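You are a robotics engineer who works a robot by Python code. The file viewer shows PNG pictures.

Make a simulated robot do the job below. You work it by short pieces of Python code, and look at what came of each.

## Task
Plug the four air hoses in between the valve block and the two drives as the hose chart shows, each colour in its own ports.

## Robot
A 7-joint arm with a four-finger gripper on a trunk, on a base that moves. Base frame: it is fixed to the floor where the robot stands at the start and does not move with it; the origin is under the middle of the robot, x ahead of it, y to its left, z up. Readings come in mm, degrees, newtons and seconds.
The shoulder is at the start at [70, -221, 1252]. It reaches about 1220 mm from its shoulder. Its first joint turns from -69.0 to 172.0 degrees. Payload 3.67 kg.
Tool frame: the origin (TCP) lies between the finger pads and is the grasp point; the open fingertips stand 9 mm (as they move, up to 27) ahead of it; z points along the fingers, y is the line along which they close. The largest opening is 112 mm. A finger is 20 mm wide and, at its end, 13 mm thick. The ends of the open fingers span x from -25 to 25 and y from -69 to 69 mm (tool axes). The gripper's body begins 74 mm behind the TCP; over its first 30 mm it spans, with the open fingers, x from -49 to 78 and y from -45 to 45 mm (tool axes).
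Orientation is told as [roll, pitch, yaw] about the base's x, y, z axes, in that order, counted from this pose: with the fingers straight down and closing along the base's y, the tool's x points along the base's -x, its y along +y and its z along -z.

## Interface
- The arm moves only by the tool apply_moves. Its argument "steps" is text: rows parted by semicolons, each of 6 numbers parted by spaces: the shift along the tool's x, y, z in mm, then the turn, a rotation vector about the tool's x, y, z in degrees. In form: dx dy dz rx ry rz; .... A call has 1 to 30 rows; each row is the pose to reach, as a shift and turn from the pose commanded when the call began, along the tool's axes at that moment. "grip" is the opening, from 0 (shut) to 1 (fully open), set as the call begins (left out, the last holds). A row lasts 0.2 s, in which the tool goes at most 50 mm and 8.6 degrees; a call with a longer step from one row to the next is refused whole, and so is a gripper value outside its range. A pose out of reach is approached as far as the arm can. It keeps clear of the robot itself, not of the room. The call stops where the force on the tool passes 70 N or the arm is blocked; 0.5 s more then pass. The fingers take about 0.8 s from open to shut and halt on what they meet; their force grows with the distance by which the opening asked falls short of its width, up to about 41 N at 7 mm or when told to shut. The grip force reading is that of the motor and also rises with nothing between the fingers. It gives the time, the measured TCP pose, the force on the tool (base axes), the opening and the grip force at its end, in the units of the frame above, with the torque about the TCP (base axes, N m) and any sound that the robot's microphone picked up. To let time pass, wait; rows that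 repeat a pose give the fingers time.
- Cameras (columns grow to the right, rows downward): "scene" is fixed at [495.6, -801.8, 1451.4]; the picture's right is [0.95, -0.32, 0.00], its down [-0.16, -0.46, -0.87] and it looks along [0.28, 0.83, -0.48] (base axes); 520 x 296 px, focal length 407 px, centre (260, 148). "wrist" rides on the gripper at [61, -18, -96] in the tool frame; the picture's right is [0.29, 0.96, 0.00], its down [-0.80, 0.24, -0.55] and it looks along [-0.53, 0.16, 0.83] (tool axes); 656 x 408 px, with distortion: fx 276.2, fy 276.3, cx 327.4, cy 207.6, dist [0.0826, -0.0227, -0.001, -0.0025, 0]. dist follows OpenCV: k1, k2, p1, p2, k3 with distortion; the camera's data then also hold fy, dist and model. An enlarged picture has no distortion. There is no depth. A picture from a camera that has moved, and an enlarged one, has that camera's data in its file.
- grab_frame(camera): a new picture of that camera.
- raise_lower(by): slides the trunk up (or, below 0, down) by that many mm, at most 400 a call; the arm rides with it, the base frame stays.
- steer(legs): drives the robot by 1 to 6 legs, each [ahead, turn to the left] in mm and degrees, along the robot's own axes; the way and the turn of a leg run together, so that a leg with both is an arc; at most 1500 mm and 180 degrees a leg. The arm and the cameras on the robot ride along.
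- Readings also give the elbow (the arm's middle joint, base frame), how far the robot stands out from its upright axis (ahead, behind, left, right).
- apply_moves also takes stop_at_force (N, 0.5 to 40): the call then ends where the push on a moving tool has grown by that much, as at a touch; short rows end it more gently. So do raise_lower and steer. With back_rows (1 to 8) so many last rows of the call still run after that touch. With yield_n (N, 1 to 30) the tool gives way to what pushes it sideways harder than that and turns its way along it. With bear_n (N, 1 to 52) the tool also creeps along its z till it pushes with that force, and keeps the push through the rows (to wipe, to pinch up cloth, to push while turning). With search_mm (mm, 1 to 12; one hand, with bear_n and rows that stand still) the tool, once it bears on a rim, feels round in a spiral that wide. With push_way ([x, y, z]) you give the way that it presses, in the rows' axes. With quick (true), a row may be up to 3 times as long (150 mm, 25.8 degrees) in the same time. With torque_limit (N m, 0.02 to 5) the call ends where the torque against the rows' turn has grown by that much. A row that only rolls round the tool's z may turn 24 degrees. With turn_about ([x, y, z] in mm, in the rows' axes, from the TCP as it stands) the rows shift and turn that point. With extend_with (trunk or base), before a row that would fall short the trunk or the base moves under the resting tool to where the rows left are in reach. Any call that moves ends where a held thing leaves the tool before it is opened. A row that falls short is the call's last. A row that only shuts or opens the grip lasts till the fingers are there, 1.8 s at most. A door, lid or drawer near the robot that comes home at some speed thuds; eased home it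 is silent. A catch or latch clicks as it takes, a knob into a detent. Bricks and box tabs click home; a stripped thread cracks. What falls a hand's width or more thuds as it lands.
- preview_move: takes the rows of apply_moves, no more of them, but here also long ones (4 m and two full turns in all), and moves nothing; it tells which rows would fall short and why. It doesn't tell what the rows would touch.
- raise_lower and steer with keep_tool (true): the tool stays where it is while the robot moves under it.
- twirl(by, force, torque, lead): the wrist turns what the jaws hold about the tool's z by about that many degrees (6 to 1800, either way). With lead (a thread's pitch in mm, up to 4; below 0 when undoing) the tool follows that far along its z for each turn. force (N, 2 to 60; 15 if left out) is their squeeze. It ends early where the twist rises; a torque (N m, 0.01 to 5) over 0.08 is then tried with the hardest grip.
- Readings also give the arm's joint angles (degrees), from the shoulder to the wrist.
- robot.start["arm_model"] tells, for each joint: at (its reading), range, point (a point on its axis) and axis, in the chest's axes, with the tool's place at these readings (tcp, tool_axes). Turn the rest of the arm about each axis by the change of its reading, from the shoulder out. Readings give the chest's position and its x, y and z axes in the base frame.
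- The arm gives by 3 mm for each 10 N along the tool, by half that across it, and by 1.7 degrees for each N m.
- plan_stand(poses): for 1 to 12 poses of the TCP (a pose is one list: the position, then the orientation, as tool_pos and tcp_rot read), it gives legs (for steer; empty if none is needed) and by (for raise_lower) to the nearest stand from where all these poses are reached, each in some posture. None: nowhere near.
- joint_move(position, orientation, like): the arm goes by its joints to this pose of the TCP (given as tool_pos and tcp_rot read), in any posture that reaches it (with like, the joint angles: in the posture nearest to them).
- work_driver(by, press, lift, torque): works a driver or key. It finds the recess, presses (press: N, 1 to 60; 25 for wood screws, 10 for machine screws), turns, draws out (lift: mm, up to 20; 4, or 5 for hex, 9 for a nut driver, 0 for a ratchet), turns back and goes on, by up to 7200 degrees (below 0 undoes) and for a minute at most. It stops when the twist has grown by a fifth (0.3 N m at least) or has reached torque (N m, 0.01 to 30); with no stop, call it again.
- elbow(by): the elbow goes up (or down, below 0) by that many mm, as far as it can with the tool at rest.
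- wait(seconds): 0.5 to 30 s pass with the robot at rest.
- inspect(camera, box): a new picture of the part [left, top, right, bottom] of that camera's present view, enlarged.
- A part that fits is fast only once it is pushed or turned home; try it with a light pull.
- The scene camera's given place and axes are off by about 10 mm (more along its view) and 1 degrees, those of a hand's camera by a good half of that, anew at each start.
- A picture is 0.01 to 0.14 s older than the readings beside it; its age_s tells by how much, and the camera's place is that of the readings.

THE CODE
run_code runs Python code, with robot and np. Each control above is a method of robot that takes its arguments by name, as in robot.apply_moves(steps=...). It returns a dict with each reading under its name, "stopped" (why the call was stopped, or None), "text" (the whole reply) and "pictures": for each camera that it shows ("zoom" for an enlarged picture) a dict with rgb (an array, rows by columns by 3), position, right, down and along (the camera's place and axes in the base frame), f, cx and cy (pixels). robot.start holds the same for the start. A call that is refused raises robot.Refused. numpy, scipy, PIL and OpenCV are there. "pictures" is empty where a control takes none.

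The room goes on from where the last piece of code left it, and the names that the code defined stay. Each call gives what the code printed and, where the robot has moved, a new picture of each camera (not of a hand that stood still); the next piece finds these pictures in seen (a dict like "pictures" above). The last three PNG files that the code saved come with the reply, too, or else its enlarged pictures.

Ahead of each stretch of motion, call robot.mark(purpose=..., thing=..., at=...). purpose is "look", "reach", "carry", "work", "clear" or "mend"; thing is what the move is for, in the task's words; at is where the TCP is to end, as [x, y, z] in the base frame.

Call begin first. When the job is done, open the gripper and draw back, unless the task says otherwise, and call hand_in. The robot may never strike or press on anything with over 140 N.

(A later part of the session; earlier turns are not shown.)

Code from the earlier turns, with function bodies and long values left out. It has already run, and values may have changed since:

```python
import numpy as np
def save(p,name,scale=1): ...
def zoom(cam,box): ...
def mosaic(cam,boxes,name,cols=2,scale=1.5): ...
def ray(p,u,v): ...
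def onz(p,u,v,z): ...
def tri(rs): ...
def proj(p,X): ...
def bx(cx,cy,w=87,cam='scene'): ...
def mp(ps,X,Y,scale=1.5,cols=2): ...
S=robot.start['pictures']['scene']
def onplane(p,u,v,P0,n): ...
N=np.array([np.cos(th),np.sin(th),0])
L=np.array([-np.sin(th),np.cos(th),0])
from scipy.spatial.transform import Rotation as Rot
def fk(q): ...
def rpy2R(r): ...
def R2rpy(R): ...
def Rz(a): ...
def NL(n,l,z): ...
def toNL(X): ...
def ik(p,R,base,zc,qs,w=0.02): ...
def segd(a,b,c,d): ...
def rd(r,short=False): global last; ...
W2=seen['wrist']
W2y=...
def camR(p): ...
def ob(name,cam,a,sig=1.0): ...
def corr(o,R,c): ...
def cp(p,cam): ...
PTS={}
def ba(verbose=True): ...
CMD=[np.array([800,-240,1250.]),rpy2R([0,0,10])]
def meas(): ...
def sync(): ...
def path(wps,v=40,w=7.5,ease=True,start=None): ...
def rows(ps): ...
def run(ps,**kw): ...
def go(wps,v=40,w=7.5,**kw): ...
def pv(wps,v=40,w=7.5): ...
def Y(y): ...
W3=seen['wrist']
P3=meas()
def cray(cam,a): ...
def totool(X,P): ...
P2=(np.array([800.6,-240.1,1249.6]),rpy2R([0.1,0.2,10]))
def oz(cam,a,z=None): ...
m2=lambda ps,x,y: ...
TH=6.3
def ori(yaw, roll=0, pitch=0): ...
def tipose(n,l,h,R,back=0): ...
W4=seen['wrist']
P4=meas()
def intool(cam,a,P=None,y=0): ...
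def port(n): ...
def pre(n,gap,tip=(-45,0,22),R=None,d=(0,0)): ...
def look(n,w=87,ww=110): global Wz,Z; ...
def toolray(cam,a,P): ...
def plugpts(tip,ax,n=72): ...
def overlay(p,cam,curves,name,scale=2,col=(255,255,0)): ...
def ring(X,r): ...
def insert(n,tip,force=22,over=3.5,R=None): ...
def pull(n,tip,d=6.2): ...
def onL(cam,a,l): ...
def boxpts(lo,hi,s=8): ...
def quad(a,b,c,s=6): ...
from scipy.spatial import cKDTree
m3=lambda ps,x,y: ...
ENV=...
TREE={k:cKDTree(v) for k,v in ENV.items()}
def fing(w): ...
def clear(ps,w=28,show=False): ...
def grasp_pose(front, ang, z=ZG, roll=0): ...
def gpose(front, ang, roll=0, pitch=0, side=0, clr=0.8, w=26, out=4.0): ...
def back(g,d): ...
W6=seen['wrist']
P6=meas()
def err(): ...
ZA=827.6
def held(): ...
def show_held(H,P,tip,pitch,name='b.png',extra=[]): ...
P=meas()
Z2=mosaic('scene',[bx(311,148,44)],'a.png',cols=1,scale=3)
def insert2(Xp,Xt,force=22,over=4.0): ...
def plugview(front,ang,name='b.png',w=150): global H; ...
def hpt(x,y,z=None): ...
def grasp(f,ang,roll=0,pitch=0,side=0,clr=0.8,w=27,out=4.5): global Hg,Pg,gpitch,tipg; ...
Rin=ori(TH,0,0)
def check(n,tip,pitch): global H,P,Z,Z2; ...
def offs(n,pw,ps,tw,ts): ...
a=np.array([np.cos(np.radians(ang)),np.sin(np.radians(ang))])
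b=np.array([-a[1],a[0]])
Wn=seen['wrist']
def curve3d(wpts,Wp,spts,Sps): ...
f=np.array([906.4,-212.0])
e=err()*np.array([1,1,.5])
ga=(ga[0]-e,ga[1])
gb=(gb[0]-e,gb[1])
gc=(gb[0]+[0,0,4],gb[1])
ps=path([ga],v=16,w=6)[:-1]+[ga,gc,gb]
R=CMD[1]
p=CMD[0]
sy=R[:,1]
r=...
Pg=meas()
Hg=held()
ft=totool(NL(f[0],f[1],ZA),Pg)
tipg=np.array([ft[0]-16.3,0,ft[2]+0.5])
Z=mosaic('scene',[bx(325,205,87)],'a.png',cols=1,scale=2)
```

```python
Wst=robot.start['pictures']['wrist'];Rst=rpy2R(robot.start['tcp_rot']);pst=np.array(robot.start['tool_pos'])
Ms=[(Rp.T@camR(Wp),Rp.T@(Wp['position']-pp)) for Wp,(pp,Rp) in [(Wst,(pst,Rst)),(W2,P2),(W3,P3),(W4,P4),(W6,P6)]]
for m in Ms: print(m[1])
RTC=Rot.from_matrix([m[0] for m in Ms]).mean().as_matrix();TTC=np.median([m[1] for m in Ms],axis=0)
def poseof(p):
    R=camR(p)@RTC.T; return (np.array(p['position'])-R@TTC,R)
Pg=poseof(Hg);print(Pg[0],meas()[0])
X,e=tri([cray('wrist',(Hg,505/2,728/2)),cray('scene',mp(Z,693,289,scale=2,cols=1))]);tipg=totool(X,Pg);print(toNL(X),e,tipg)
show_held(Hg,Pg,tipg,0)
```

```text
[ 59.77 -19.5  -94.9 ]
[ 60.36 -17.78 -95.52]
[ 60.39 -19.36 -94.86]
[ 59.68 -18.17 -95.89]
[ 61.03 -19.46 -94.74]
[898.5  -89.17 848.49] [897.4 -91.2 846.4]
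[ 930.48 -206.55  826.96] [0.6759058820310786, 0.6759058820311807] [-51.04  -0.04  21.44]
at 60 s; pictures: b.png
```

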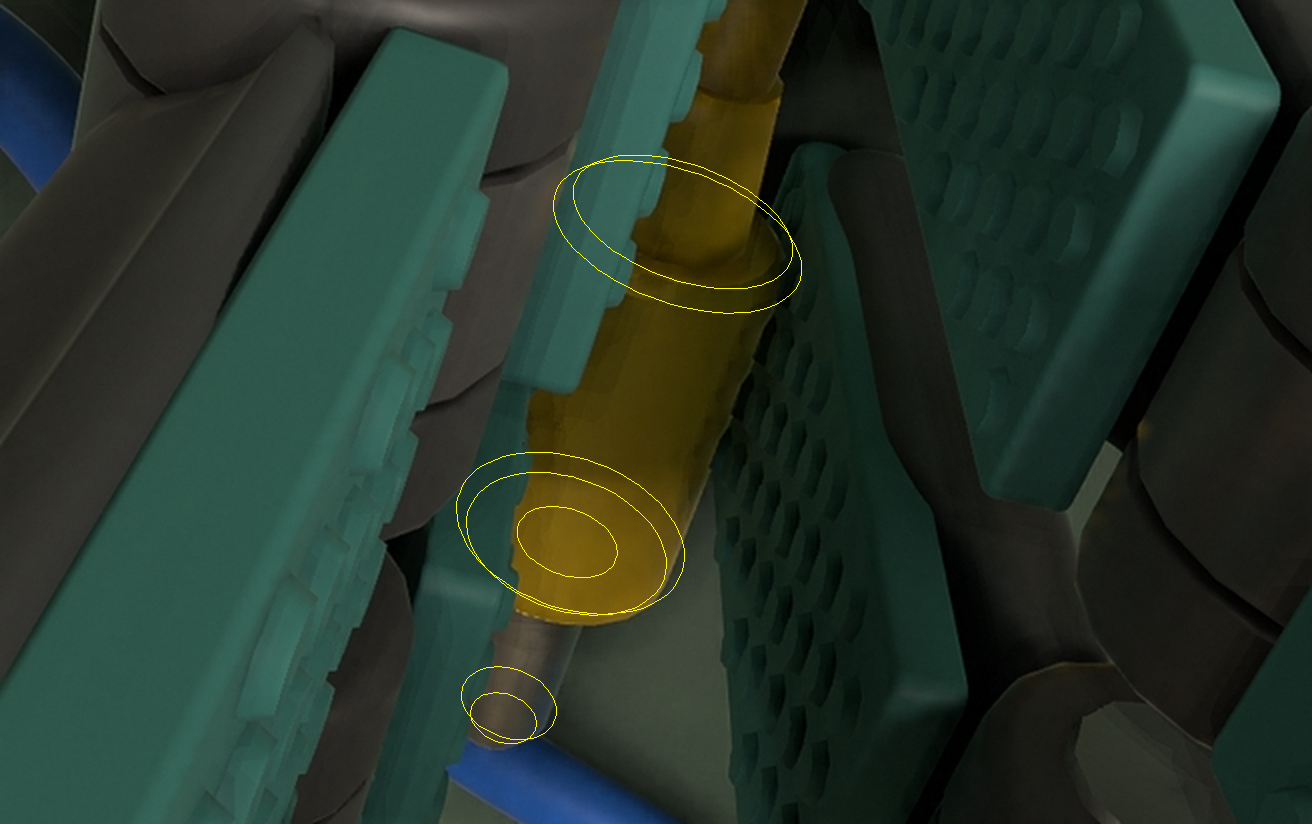

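```python
TTC=np.mean([m[1] for m in Ms],axis=0)
def err(): return poseof(robot.grab_frame(camera='wrist')['pictures']['wrist'])[0]-CMD[0]
def check(n,tip,pitch):
    global H,Z,Z2,P
    H=zoom('wrist',bx(325,230,200,'wrist'));P=poseof(H)
    show_held(H,P,tip,pitch,extra=[ring(PTS[n],4.2),ring(PTS[n],9.5)])
    u=proj(cp(S,'scene'),PTS[n]-10*N)
    Z2=mosaic('scene',[bx(u[0],u[1],44),bx(320,170,220)],'a.png',scale=1.5)
    X=P[0]+P[1]@np.array(tip)
    print('tip rel port',toNL(X-PTS[n]),'port px',proj(cp(H,'wrist'),PTS[n])*2,proj(cp(Z2[0],'scene'),PTS[n])*1.5,'tip px',proj(cp(H,'wrist'),X)*2,proj(cp(Z2[0],'scene'),X)*1.5)
tipg=np.array([-51.3,0,21.4])
tgt=pre('V2',8,tipg,Rin)
wps=[(CMD[0]+NL(-3,6,34),CMD[1]),(NL(900,-115,897),ori(TH-8,0,0)),(NL(908,-72,893),ori(TH-1,0,0)),tgt]
ps=path(wps,v=26,w=7.5);clear(ps,w=15)
robot.mark(purpose='carry',thing='yellow hose',at=list(pre('V2',-16,tipg,Rin)[0]))
r=run(ps)
check('V2',tipg,0)
```

```text
n 8 {('fing', 'bar'): (17, 0), ('fing', 'ports'): (35, 7), ('body', 'blocks'): (42, 7), ('ball', 'sign'): (43, 6)} q end [113.   8.  -4.  92.   2. -21.   7.]
t 61.8 pos [915.4, 36.6, 889.6] NL [913.9 -64.1 889.6] rot [-0.2, 0.0, 6.2] F [-0.4, -0.7, -0.2] M [0.01, -0.01, 0.0] w 14.9 gf 40.7 stop None
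   q [112.8, 7.7, -4.3, 91.9, 2.4, -20.8, 7.6] elbow [720.3, -13.5, 1546.2]
    ["joints allow a turn about the tool's z of: [210.0, -230.0]"]
   err NL [ 0.1  0.7 -1.2] rot [-0.2  -0.02 -0.1 ]
tip rel port [-7.44 -0.83 -1.12] port px [525.63 693.44] [445.08 208.09] tip px [539.04 618.28] [406.68 227.21]
at 62 s; pictures: scene, wrist, b.png, a.png
```

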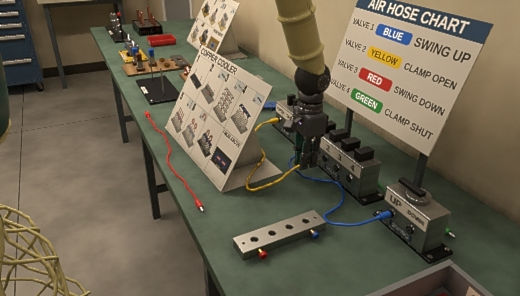

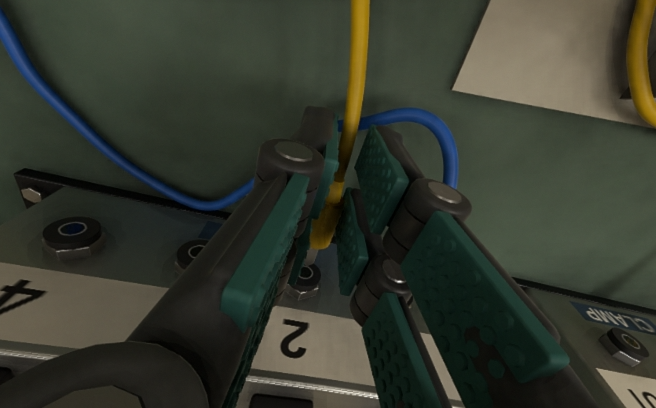

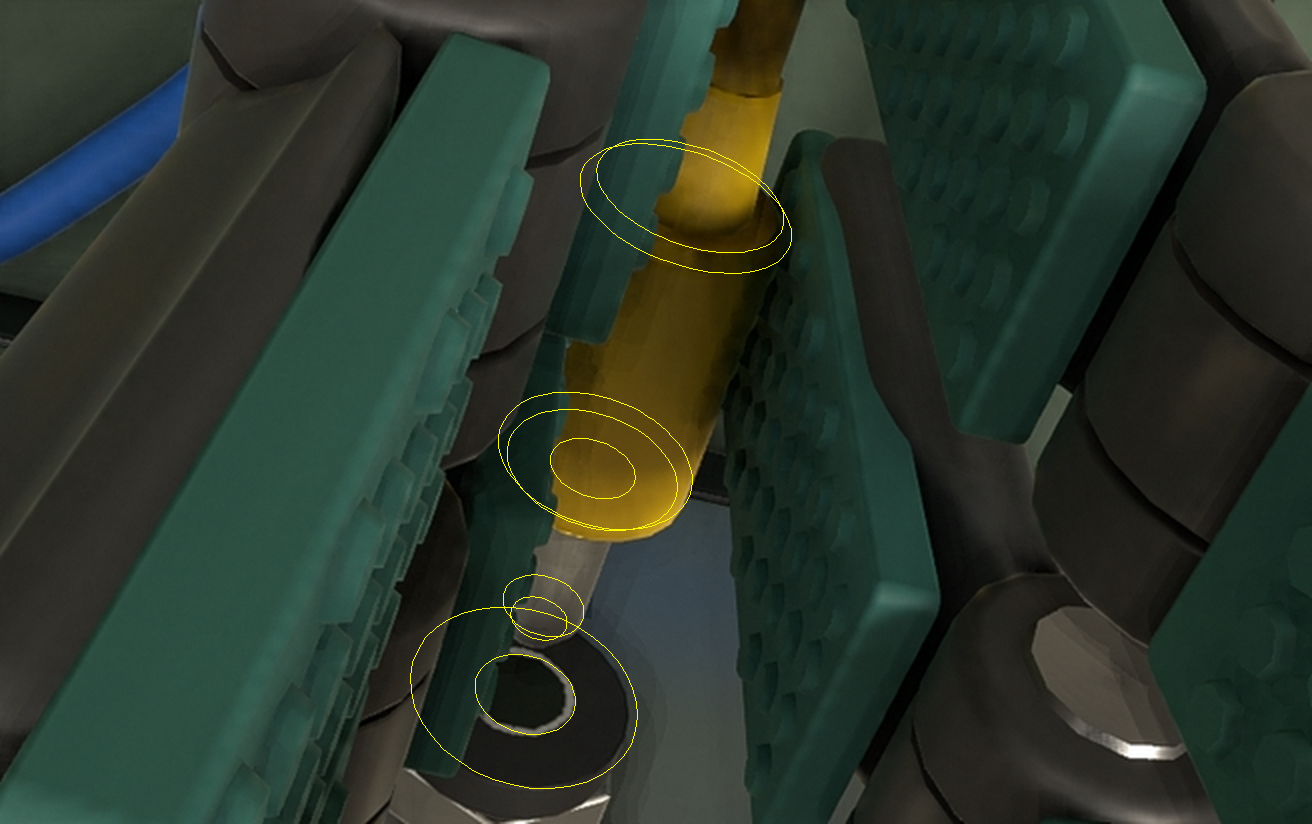

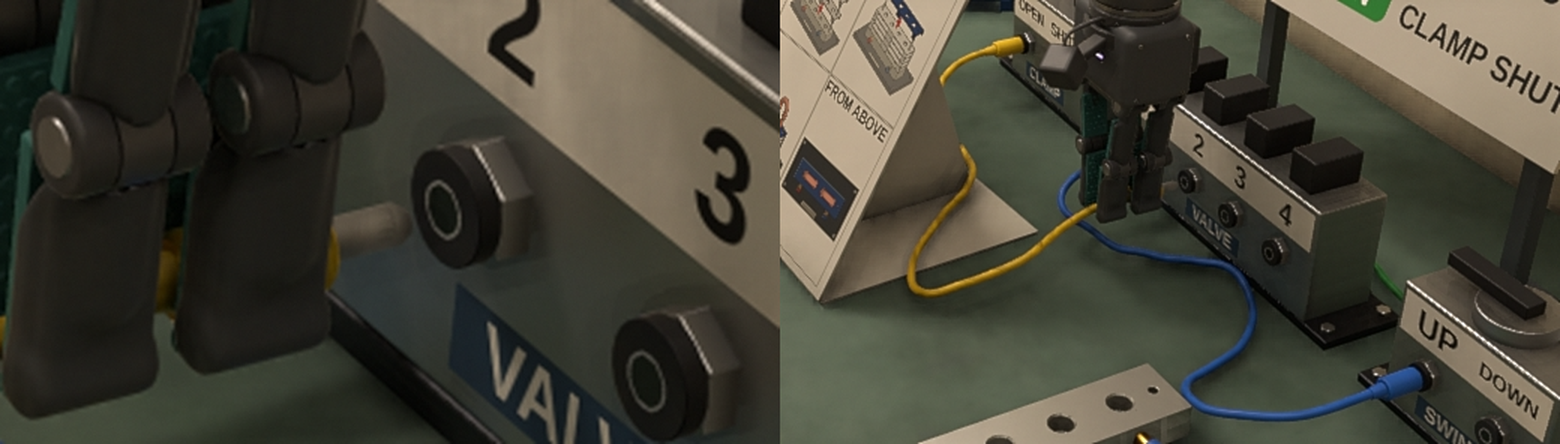

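```python
Xp,Xt=offs('V2',(522,690),(443,209),(543,625),(403,222))
TIP=totool(Xt,P)
robot.mark(purpose='work',thing='yellow hose',at=list(CMD[0]+N*24))
r=insert2(Xp,Xt,over=5)
if 'snap' in r['text'] and not r['stopped']: r=pull('V2',TIP,d=7.2)
Z=mosaic('scene',[bx(315,160,60),bx(440,225,87)],'a.png')
Hh=held();save(Hh,'b.png',1.2)
```

```text
port [972.43 -65.24 869.69] tip [965.14 -65.34 869.29] diff [7.28 0.11 0.4 ] 0.04207162601342858 0.10469848963631127 tool [-50.79   0.28  20.4 ]
to port [7.28 0.11 0.4 ]
t 63.9 pos [938.2, 40.2, 890.4] NL [936.9 -63.  890.4] rot [-0.1, 0.7, 6.4] F [-12.9, 0.6, 1.5] M [0.06, 0.21, 0.14] w 14.9 gf 40.6 stop None
   q [111.6, 8.1, -4.2, 87.8, 2.3, -24.3, 7.3] elbow [721.9, -13.3, 1536.3]
    ["joints allow a turn about the tool's z of: [210.0, -230.0]", 'heard: snap']
   err NL [-4.1  1.7 -0.8] rot [-0.18  0.68  0.1 ]
t 64.6 pos [938.1, 40.2, 889.9] NL [936.8 -63.  889.9] rot [0.0, 0.0, 6.4] F [0.5, 1.8, -0.2] M [-0.01, 0.01, 0.07] w 14.9 gf 41.0 stop None
   q [111.8, 8.1, -4.2, 88.4, 2.3, -23.2, 7.4] elbow [721.4, -16.4, 1540.8]
    ["joints allow a turn about the tool's z of: [210.0, -230.0]"]
   err NL [ 3.   1.7 -1.3] rot [0.  0.  0.1]
tip rel port [14.54  2.18  0.1 ] F [ 0.69  1.73 -0.2 ]
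at 65 s; pictures: scene, wrist, a.png, b.png
```

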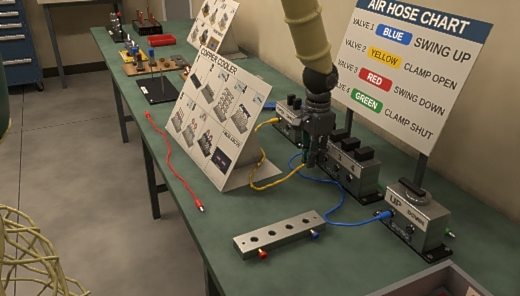

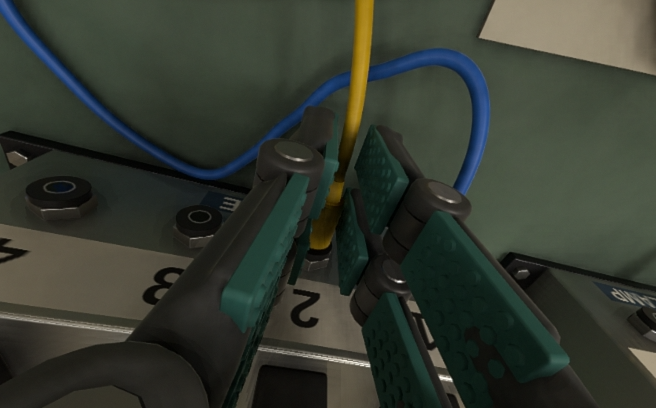

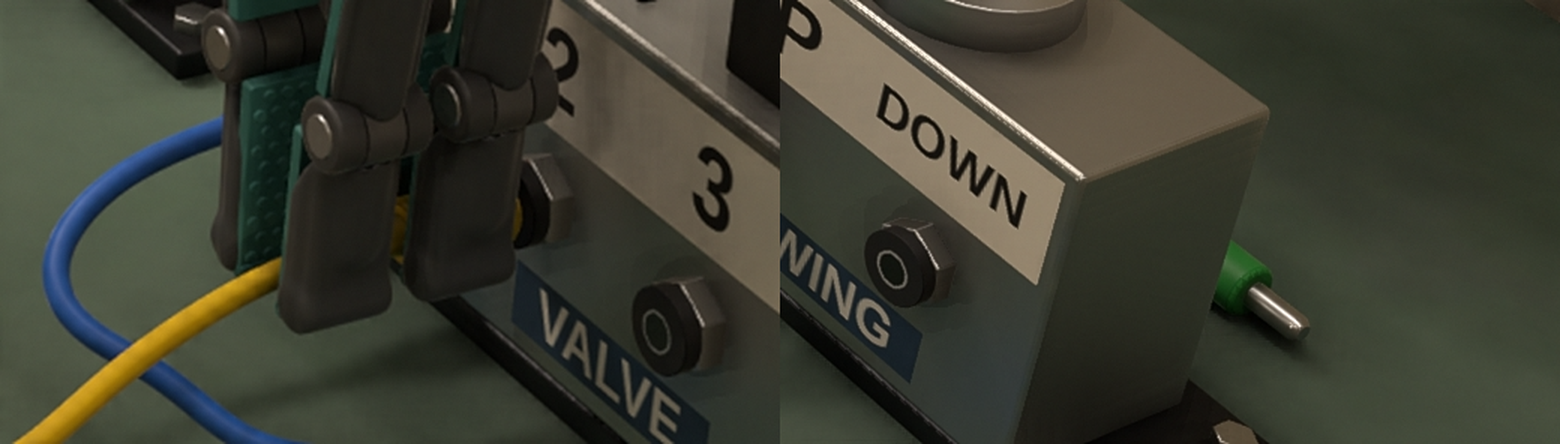

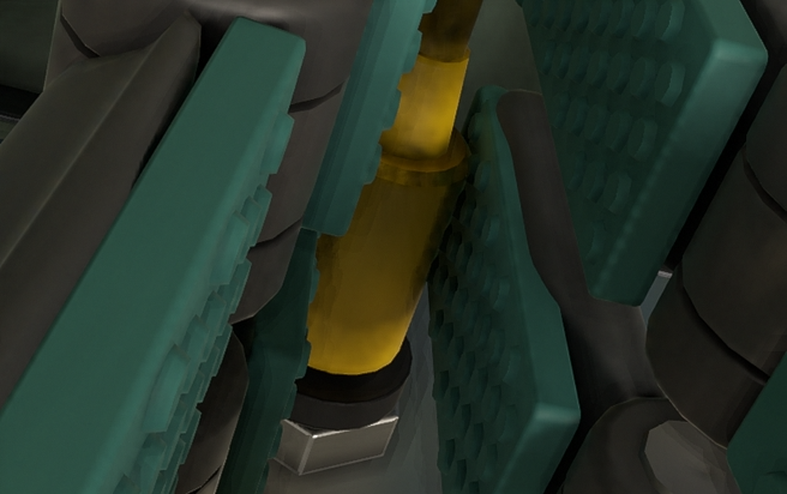

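```python
r=pull('V2',TIP,d=2.5)
gt=toNL(oz('scene',mp(Z,1301,326),ZA));gf=toNL(oz('scene',mp(Z,1252,291),ZA));print(gt,gf)
print([toNL(oz('wrist',m2(W2y,*a),823)).round(0) for a in [(340,574),(400,583),(470,580),(550,601)]])
print('post',[toNL(oz('wrist',m2(W2y,*a),824)).round(0) for a in [(352,619),(463,649),(308,730),(388,680)]],[toNL(oz('wrist',m2(W2y,*a),824)).round(0) for a in [(893,790),(820,825)]])
for roll,pitch in [(0,0),(4,0),(6,0),(4,8),(0,10)]:
    g=gpose((gf[0],gf[1]),-90,roll,pitch);print(roll,pitch,toNL(g[0]),toNL(g[1][:,2]));clear([back(g,120),back(g,60),g],w=27)
```

```text
t 65.3 pos [937.2, 37.8, 890.2] NL [935.7 -65.3 890.2] rot [0.0, -0.2, 6.6] F [7.0, 2.5, -2.5] M [0.09, -0.01, 0.14] w 14.9 gf 40.6 stop None
   q [111.9, 8.1, -4.2, 88.6, 2.2, -22.9, 7.3] elbow [722.0, -13.0, 1538.8]
    ["joints allow a turn about the tool's z of: [210.0, -230.0]"]
   err NL [ 4.3 -0.6 -1. ] rot [ 0.02 -0.2   0.3 ]
tip rel port [13.45  0.07  0.58] F [ 7.23  1.72 -2.5 ]
[1096.42 -412.11  827.6 ] [1095.49 -397.51  827.6 ]
[array([1094., -276.,  823.]), array([1089., -252.,  823.]), array([1078., -226.,  823.]), array([1077., -192.,  823.])]
post [array([1113., -265.,  824.]), array([1112., -217.,  824.]), array([1178., -265.,  824.]), array([1139., -241.,  824.])] [array([1137.,   56.,  824.]), array([1174.,   34.,  824.])]
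0 0 [1095.49 -368.51  847.6 ] [ 0.  0. -1.]
n 3 {('body', 'chart'): (2, 1), ('body', 'blocks'): (6, 2), ('fing', 'blocks'): (14, 2), ('ball', 'chart'): (17, 2), ('neck', 'chart'): (26, 2), ('fore', 'chart'): (28, 2), ('neck', 'blocks'): (35, 2), ('fing', 'chart'): (43, 1)} q end [ 93.  24. -18.  48.  23. -47.  68.]
4 0 [1097.04 -368.51  849.21] [-0.07  0.   -1.  ]
n 3 {('body', 'chart'): (2, 0), ('body', 'blocks'): (14, 2), ('ball', 'chart'): (15, 2), ('fing', 'blocks'): (17, 2), ('fore', 'chart'): (18, 2), ('neck', 'chart'): (26, 2), ('fing', 'chart'): (43, 1)} q end [ 90.  25. -17.  42.  20. -54.  71.]
6 0 [1097.9  -368.51  849.96] [-0.1   0.   -0.99]
n 3 {('body', 'chart'): (2, 1), ('fore', 'chart'): (13, 2), ('ball', 'chart'): (15, 2), ('fing', 'blocks'): (18, 2), ('body', 'blocks'): (18, 2), ('neck', 'chart'): (26, 1), ('fing', 'chart'): (43, 1)} q end [ 89.  25. -16.  39.  18. -58.  72.]
4 8 [1097.26 -371.8   852.42] [-0.07  0.14 -0.99]
n 3 {('body', 'chart'): (3, 2), ('body', 'blocks'): (14, 2), ('fing', 'blocks'): (17, 2)} q end [ 90.  29. -11.  39.  21. -58.  67.]
0 10 [1095.49 -372.38  851.53] [ 0.    0.17 -0.98]
n 3 {('body', 'blocks'): (6, 2), ('body', 'chart'): (9, 2), ('fing', 'blocks'): (14, 2), ('neck', 'blocks'): (39, 2)} q end [ 92.  30. -10.  44.  24. -52.  62.]
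at 65 s; pictures: scene, wrist
```

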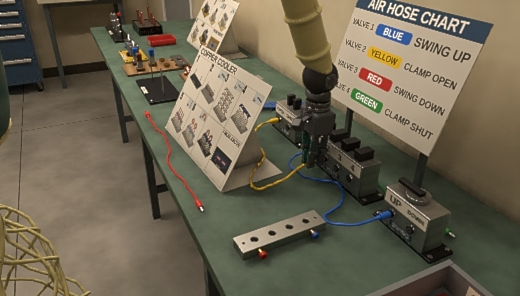

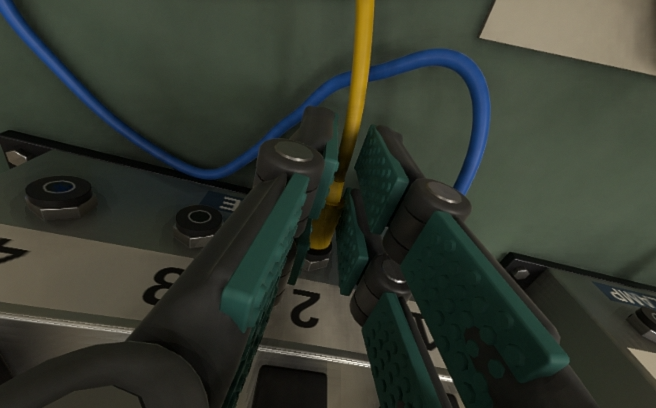

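```python
ENV['wall']=quad((1225,-900,820),(1225,400,820),(1225,-900,1900),15);TREE['wall']=cKDTree(ENV['wall'])
for ang,roll,pitch,out in [(-84,3,12,5),(-82,4,13,5),(-86,3,14,5)]:
    g=gpose((gf[0],gf[1]),ang,roll,pitch,out=out);print(ang,roll,pitch,toNL(g[0]));clear([back(g,120),back(g,80),back(g,40),g],w=27)
    clear([pre('CS',-16,(-47,0,17),ori(TH,0,pitch))],w=26)
g=gpose((gf[0],gf[1]),-84,3,13,out=5);hov=back(g,60);hov=(hov[0]-L*8,hov[1])
wps=[(CMD[0]+NL(-8,-4,40),CMD[1]),(NL(940,-260,1000),ori(TH-40,0,6)),(NL(1020,-420,1010),ori(TH-76,2,12)),(NL(1092,-420,975),g[1]),hov]
ps=[(CMD[0]+N*4,CMD[1])]+path(wps,v=40,w=8)
clear(ps,w=27);pv(wps+[g,(NL(1090,-430,950),g[1]),(NL(1055,-470,1200),ori(TH-84,0,13)),(NL(1030,-470,1530),ori(TH-70,0,13)),(NL(770,-440,1520),ori(TH+20,0,13))])
```

```text
-84 3 12 [1094.25 -372.45  853.42]
n 4 {('fing', 'blocks'): (12, 3), ('body', 'chart'): (13, 3), ('body', 'blocks'): (13, 3)} q end [ 89.  31.  -7.  38.  21. -60.  59.]
n 1 {('fing', 'ports'): (7, 0), ('fing', 'blocks'): (10, 0), ('body', 'blocks'): (15, 0)} q end [104.  -4.   1.  67.   6. -48.  18.]
-82 4 13 [1093.95 -372.97  854.13]
n 4 {('fing', 'blocks'): (11, 3), ('body', 'chart'): (15, 3), ('body', 'blocks'): (15, 3)} q end [ 88.  31.  -6.  35.  20. -63.  58.]
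n 1 {('fing', 'ports'): (7, 0), ('fing', 'blocks'): (9, 0), ('body', 'blocks'): (15, 0)} q end [104.  -4.   1.  66.   6. -50.  18.]
-86 3 14 [1095.22 -373.3   854.06]
n 4 {('body', 'blocks'): (12, 3), ('fing', 'blocks'): (14, 3), ('body', 'chart'): (17, 3)} q end [ 89.  32.  -6.  37.  22. -61.  60.]
n 1 {('fing', 'ports'): (7, 0), ('fing', 'blocks'): (9, 0), ('body', 'blocks'): (14, 0)} q end [104.  -4.   1.  66.   6. -51.  18.]
n 18 {('fing', 'ports'): (14, 0), ('fing', 'blocks'): (20, 17), ('body', 'chart'): (30, 17), ('body', 'blocks'): (31, 0)} q end [ 94.  30. -16.  41.  29. -64.  56.]
48 every row is in reach
at 65 s; pictures: scene, wrist
```

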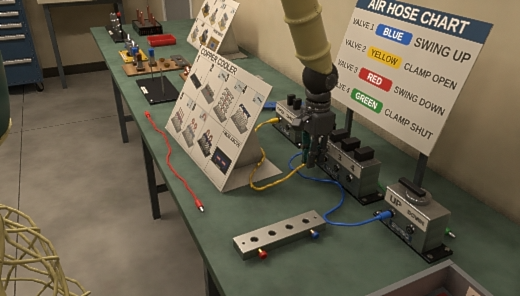

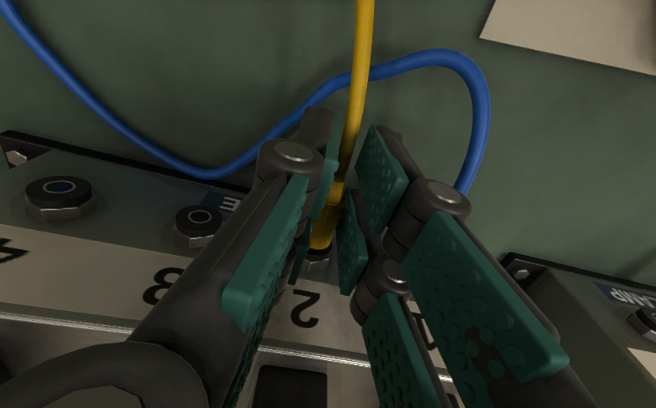

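```python
g=gpose((gf[0],gf[1]),-85,3,12,out=5);hov=back(g,60);hov=(hov[0]-L*6,hov[1])
wps=[(CMD[0]+NL(-8,-4,40),CMD[1]),(NL(940,-260,1000),ori(TH-40,0,6)),(NL(1020,-420,1010),ori(TH-76,2,12)),(NL(1092,-418,975),g[1]),hov]
ps=[(CMD[0]+N*4,CMD[1])]+path(wps,v=40,w=8)
robot.mark(purpose='reach',thing='green hose',at=list(g[0]))
r=run(ps,grip=26/112)
plugview(gf,-88,w=170)
Z=mosaic('scene',[bx(450,150,200),bx(320,160,87)],'a.png')
```

```text
t 69.6 pos [1133.8, -265.8, 910.9] NL [1097.8 -388.6  910.9] rot [-3.0, 11.9, -79.6] F [0.9, -0.2, 0.4] M [-0.02, -0.01, -0.03] w 25.9 gf 0.0 stop None
   q [95.3, 29.2, -17.1, 43.0, 28.4, -61.8, 56.9] elbow [762.5, -199.2, 1388.7]
    ["joints allow a turn about the tool's z of: [120.0, -250.0]"]
   err NL [-1.   2.  -1.1] rot [-0.07 -0.08 -0.28]
at 70 s; pictures: scene, wrist, b.png, a.png
```

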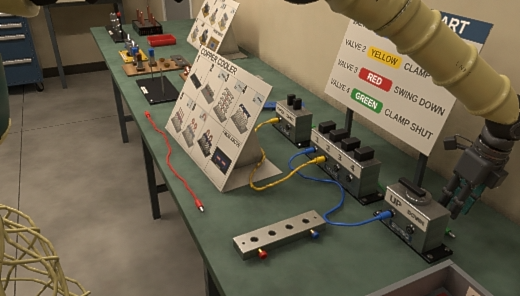

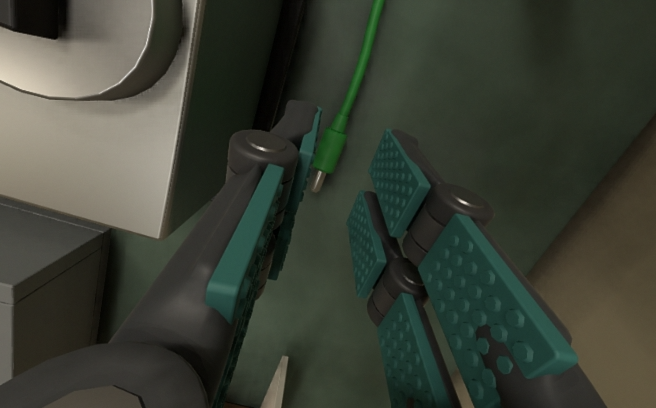

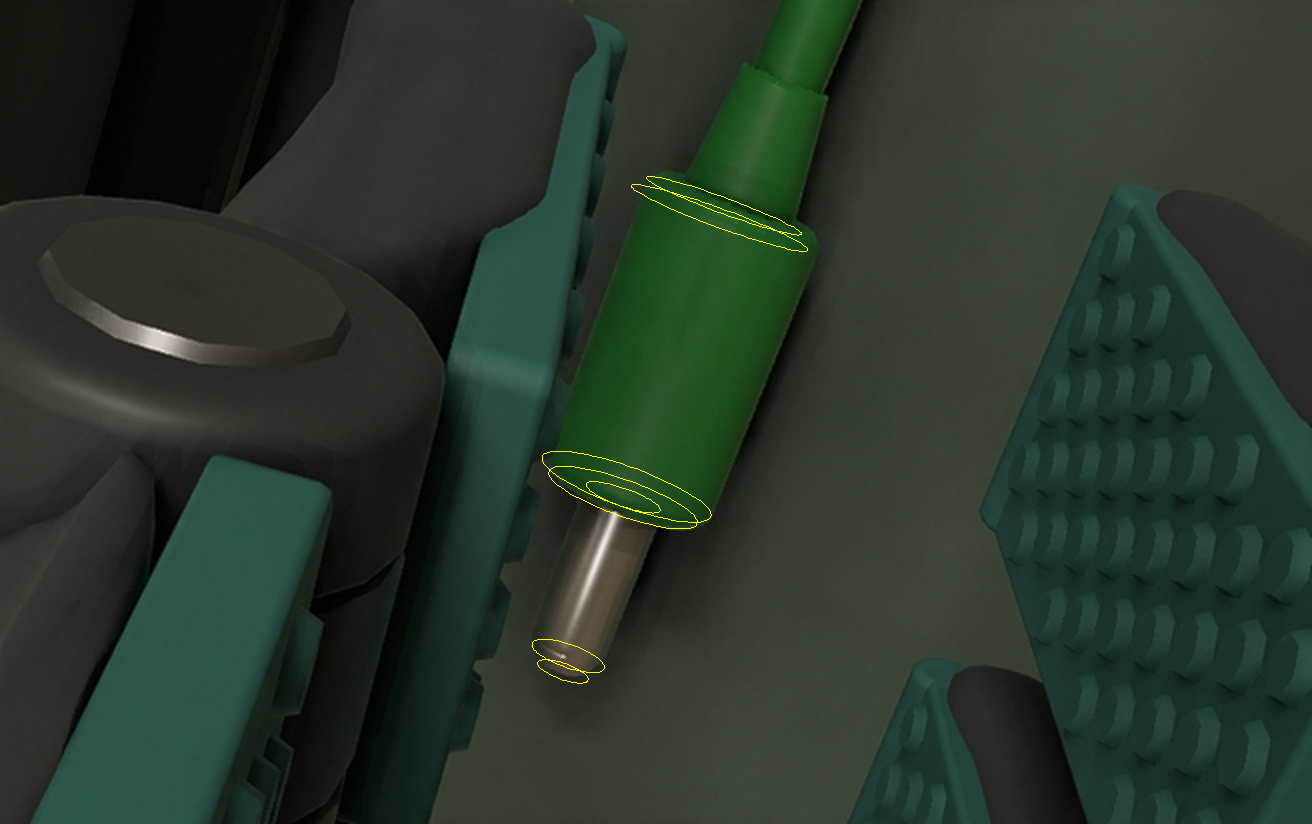

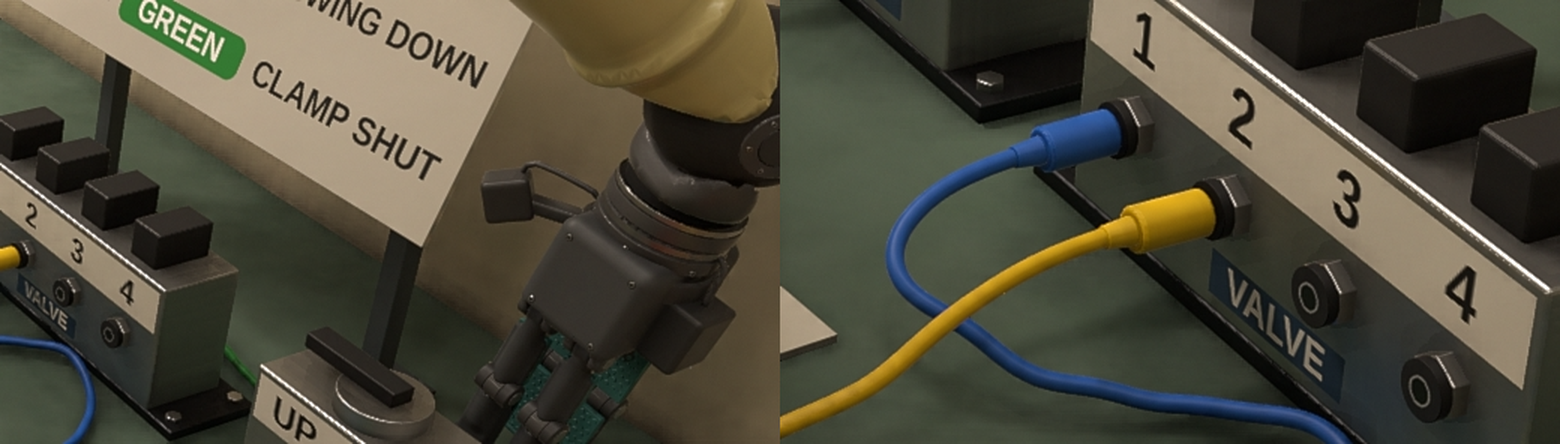

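```python
Wg=seen['wrist'];Wgz=mosaic('wrist',[bx(280,370,120,'wrist'),bx(80,280,200,'wrist')],'c.png',scale=1)
print('thing',[toNL(oz('wrist',(Wg,286,356),z)).round(0) for z in (820,870,920)])
def grasp(f,ang,roll=0,pitch=0,side=0,clr=0.8,w=27,out=4.5):
    global Pg,Hg,tipg,gpitch
    g=gpose(f,ang,roll,pitch,side,clr,w,out)
    r=go([g],v=16,w=6)
    if abs(r['ft_force'][2])<5 and np.linalg.norm(r['ft_force'][:2])<4 and not r['stopped']:
        r=run([tuple(CMD)]*2,grip=0)
    Hg=held();Pg=poseof(Hg);gpitch=pitch
    ft=totool(NL(f[0],f[1],ZA-0.6),Pg)
    tipg=np.array([ft[0]-16.3*np.cos(np.radians(pitch)),0,ft[2]-16.3*np.sin(np.radians(pitch))]);print('ft',ft,'tip',tipg)
    show_held(Hg,Pg,tipg,pitch)
    return r
f=hpt(629,490);print(f)
r=grasp(f,-87,3,12,side=1,w=26,out=5,clr=0.3)
Z=mosaic('scene',[bx(450,170,140),bx(445,225,87)],'a.png')
```

```text
thing [array([1126., -569.,  820.]), array([1115., -512.,  870.]), array([1103., -454.,  920.])]
[1095.71 -396.76  827.6 ]
t 71.2 pos [1130.6, -250.2, 853.9] NL [1096.3 -372.8  853.9] rot [-3.1, 11.7, -81.1] F [1.7, -1.1, 1.8] M [-0.04, -0.06, -0.01] w 26.3 gf 0.2 stop None
   q [88.9, 28.6, -14.6, 38.4, 30.0, -60.4, 59.2] elbow [758.9, -196.5, 1337.6]
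    ["joints allow a turn about the tool's z of: [120.0, -250.0]"]
   err NL [-0.4 -1.2  1. ] rot [-0.28 -0.01  0.24]
t 72.5 pos [1130.9, -249.0, 852.4] NL [1096.7 -371.6  852.4] rot [-3.1, 11.7, -81.7] F [0.8, -0.4, 0.2] M [-0.01, -0.02, -0.03] w 15.0 gf 41.3 stop None
   q [89.1, 28.6, -14.6, 38.9, 30.1, -60.0, 59.5] elbow [759.2, -193.8, 1339.2]
    ['mean force: [0.42, 0.14, 1.33]', "joints allow a turn about the tool's z of: [120.0, -250.0]"]
   err NL [-0.  -0.1 -0.5] rot [-0.28 -0.01 -0.36]
ft [-30.43  -2.21  21.29] tip [-46.37   0.    17.9 ]
at 73 s; pictures: scene, wrist, c.png, b.png, a.png
```

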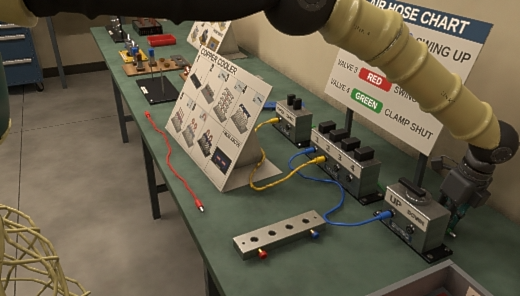

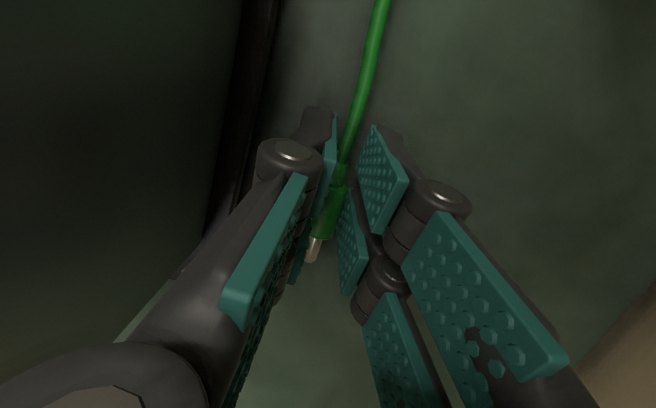

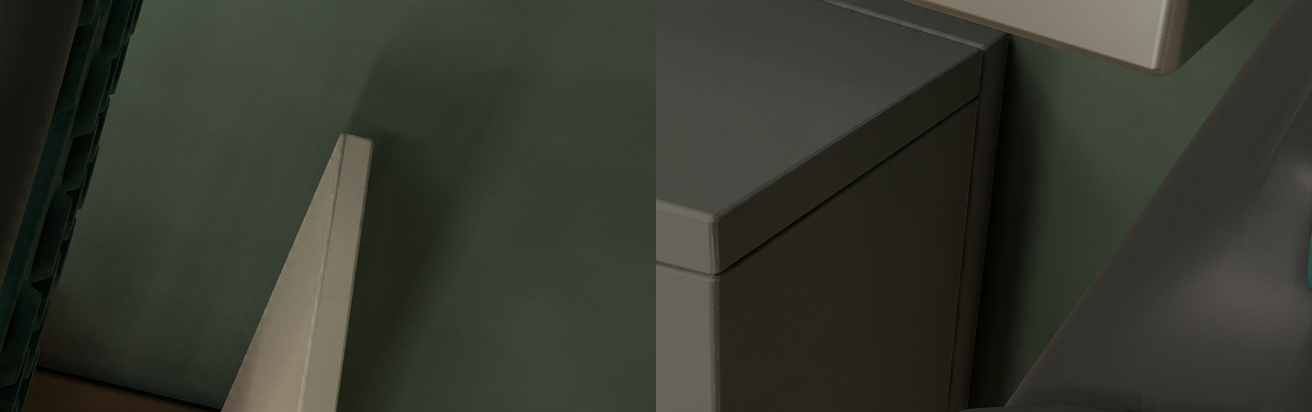

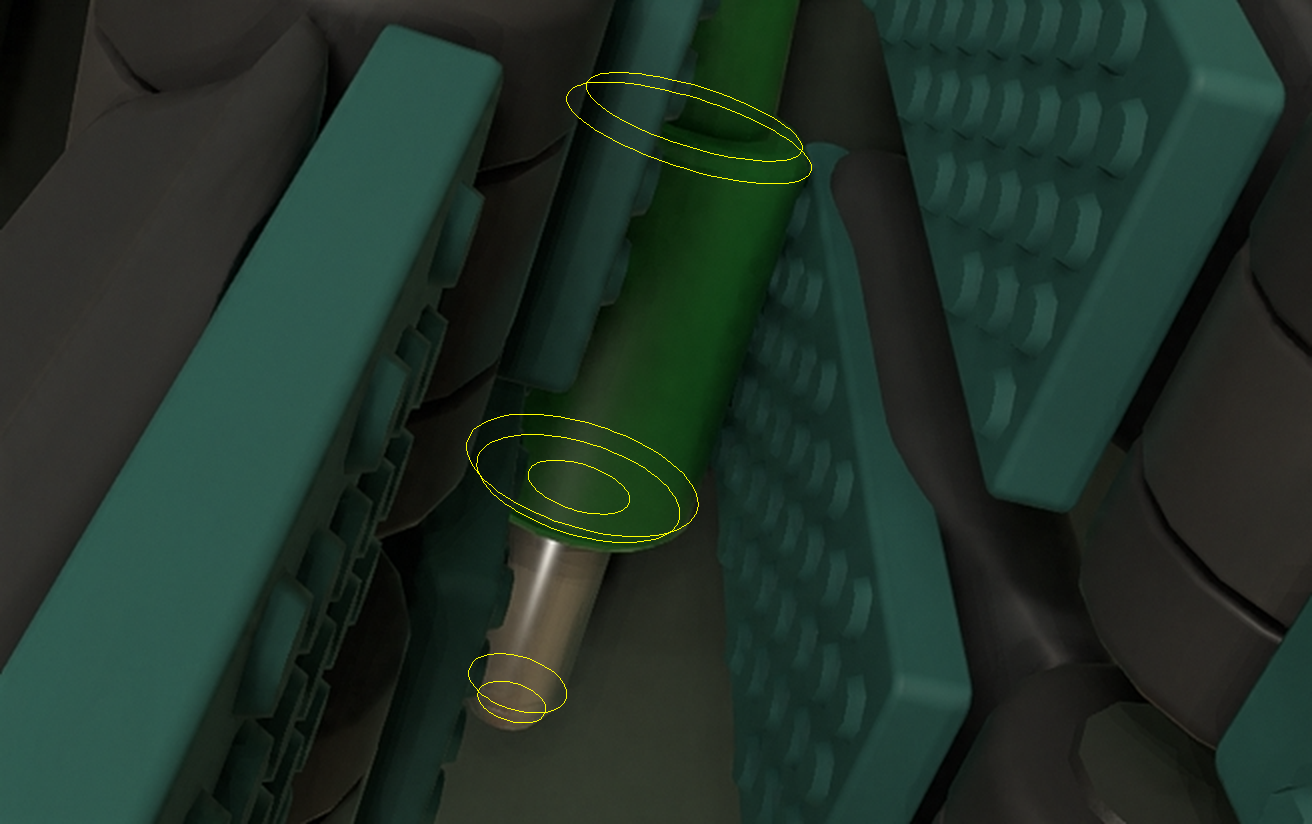

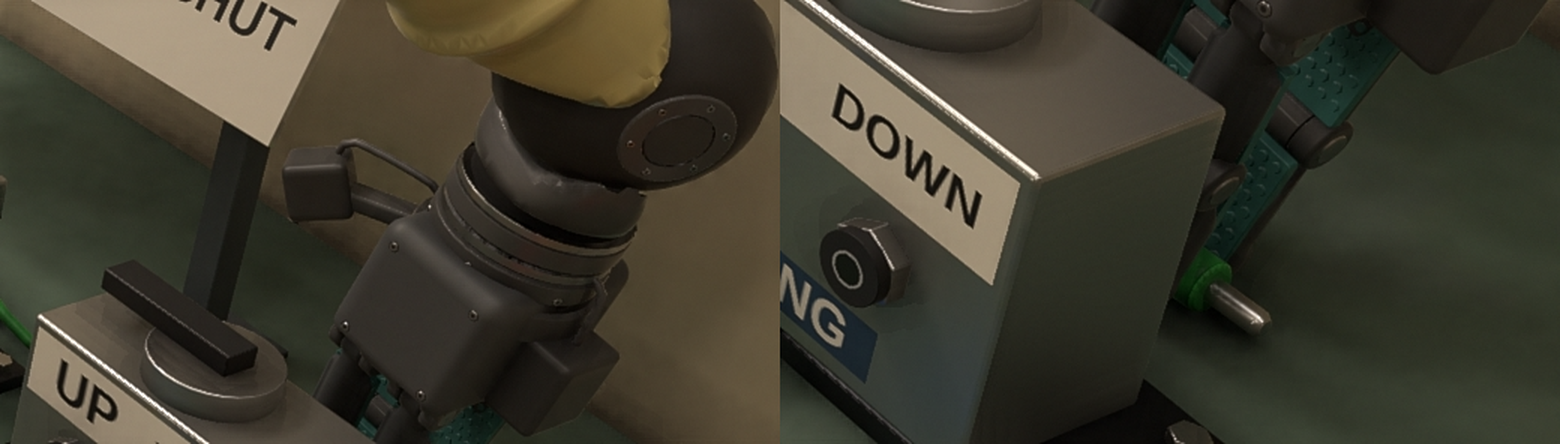

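```python
Xt,e=tri([cray('wrist',(Hg,513/2,711/2)),cray('scene',mp(Z,1262,322))]);tipg=totool(Xt,Pg);print(tipg,e)
Rl=ori(TH-87,0,12)
wps=[(NL(1095,-398,915),CMD[1]),(NL(1080,-425,1030),Rl),(NL(1072,-440,1300),Rl)]
ps=path(wps,v=32);clear(ps,w=15)
robot.mark(purpose='carry',thing='green hose',at=list(wps[-1][0]))
r=run(ps)
Z=mosaic('scene',[bx(430,110,200),bx(390,190,160)],'a.png')
```

```text
[-45.46  -0.29  16.58] [0.3971343580455385, 0.3971343580458247]
n 16 {('body', 'chart'): (15, 0), ('body', 'blocks'): (17, 0), ('fing', 'blocks'): (20, 1)} q end [130.  26. -32.  57.  21. -75.  59.]
t 76.2 pos [1114.3, -319.4, 1300.4] NL [1072.5 -439.7 1300.4] rot [0.0, 11.9, -80.7] F [0.8, -0.2, 0.6] M [-0.06, 0.0, -0.03] w 15.0 gf 40.4 stop None
   q [130.4, 26.3, -32.4, 57.4, 21.1, -74.9, 58.7] elbow [680.1, -219.9, 1655.1]
    ["joints allow a turn about the tool's z of: [130.0, -260.0]"]
   err NL [0.5 0.3 0.4] rot [-0.1  -0.02  0.  ]
at 76 s; pictures: scene, wrist, a.png
```

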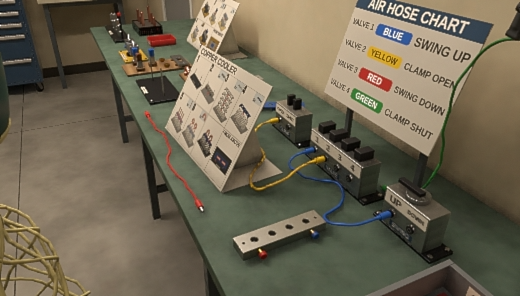

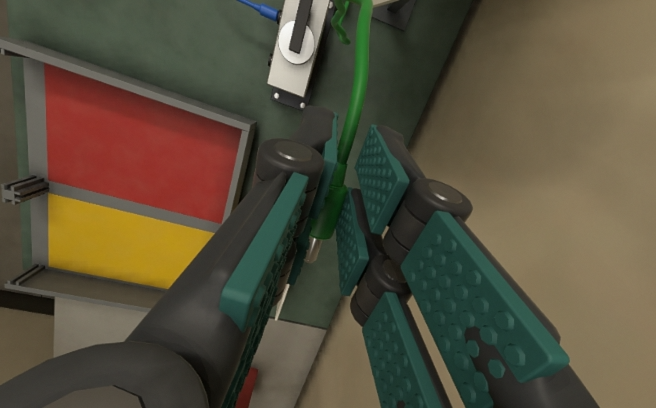

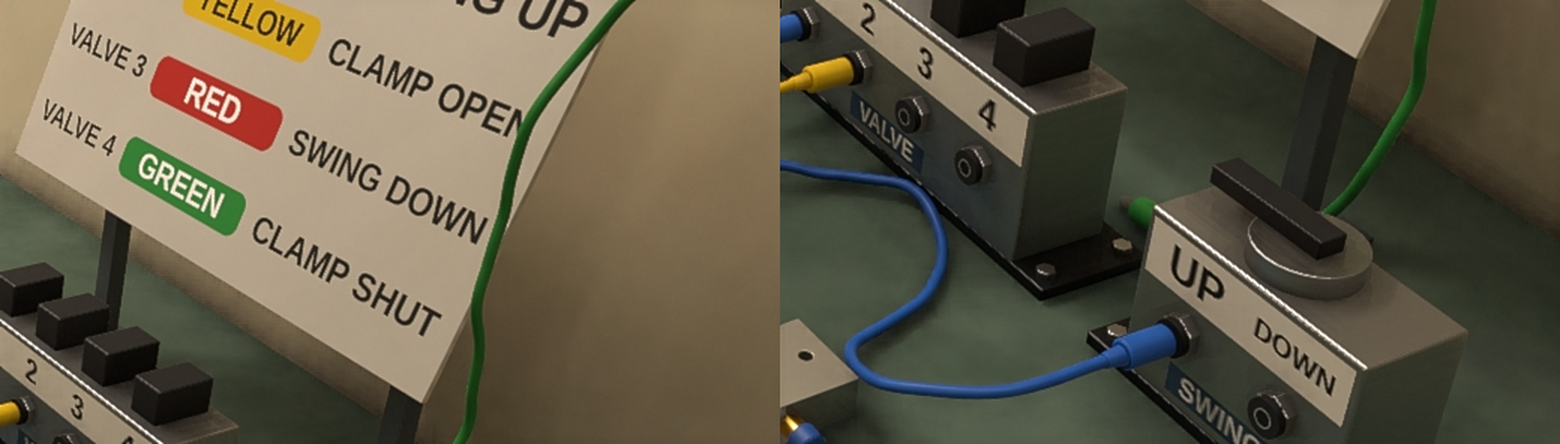

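```python
wps=[(NL(1068,-440,1500),ori(TH-84,0,12)),(NL(1035,-432,1552),ori(TH-66,0,12)),(NL(950,-410,1550),ori(TH-22,0,12)),(NL(878,-385,1470),ori(TH+20,0,12))]
ps=path(wps,v=26,w=7);clear(ps,w=15);pv(wps)
```

```text
n 24 {} q end [162.  22. -22.  86. -18. -80. -24.]
21 every row is in reach
at 77 s; pictures: scene, wrist
```

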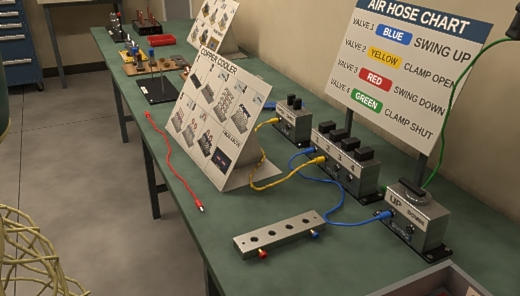

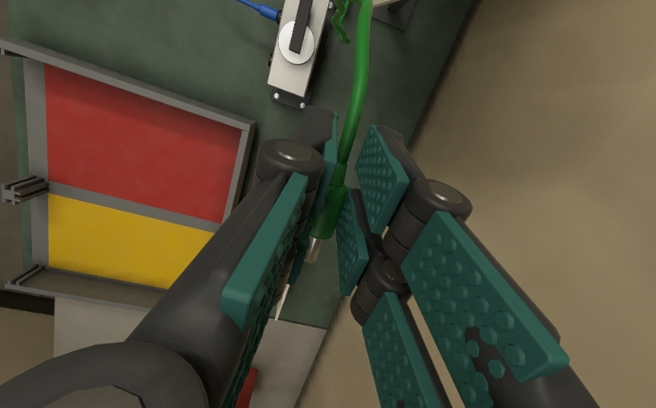

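```python
robot.mark(purpose='carry',thing='green hose',at=list(wps[-1][0]))
r=run(ps)
Z=mosaic('scene',[bx(350,170,260),bx(340,230,120)],'a.png')
```

```text
t 82.4 pos [913.3, -286.0, 1469.3] NL [ 876.4 -384.5 1469.3] rot [-0.1, 12.1, 26.3] F [0.1, 0.0, -1.5] M [0.0, -0.02, 0.02] w 15.0 gf 40.7 stop None
   q [161.6, 21.1, -23.1, 86.0, -17.3, -79.6, -24.7] elbow [493.8, -259.8, 1827.0]
    ["joints allow a turn about the tool's z of: [260.0, -180.0]"]
   err NL [-1.6  0.5 -0.7] rot [-0.13  0.05  0.02]
at 83 s; pictures: scene, wrist, a.png
```

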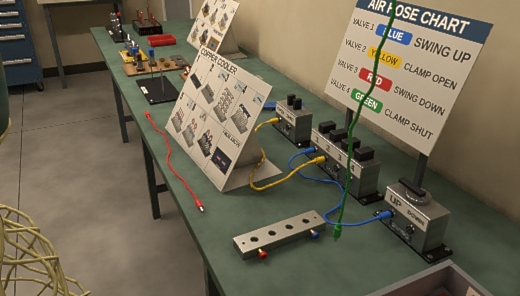

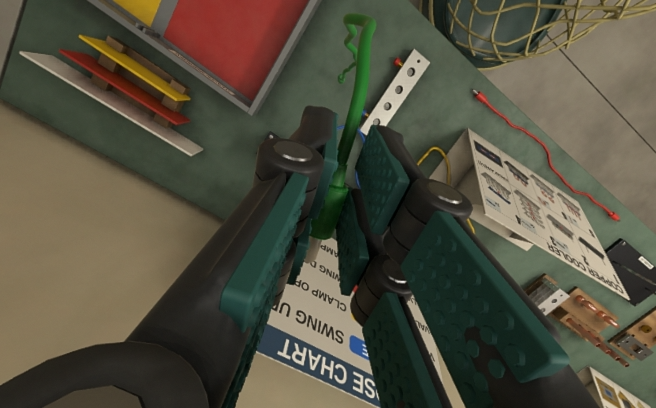

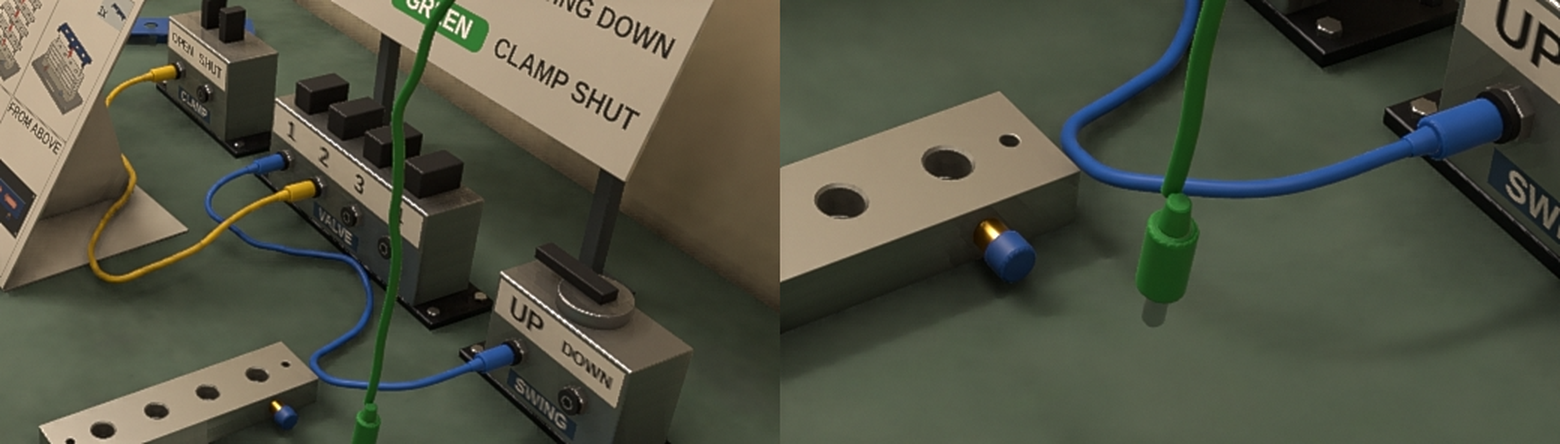

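```python
Wh=mosaic('wrist',[bx(348,60,110,'wrist'),bx(480,110,110,'wrist')],'b.png',scale=1.2)
Z=mosaic('scene',[bx(340,230,120),bx(205,200,87)],'a.png')
print(toNL(tri([cray('wrist',(seen['wrist'],339,82)),cray('scene',mp(Z,374,320))])[0]))
```

```text
[ 799.45 -376.52  888.19]
at 87 s; pictures: b.png, a.png
```

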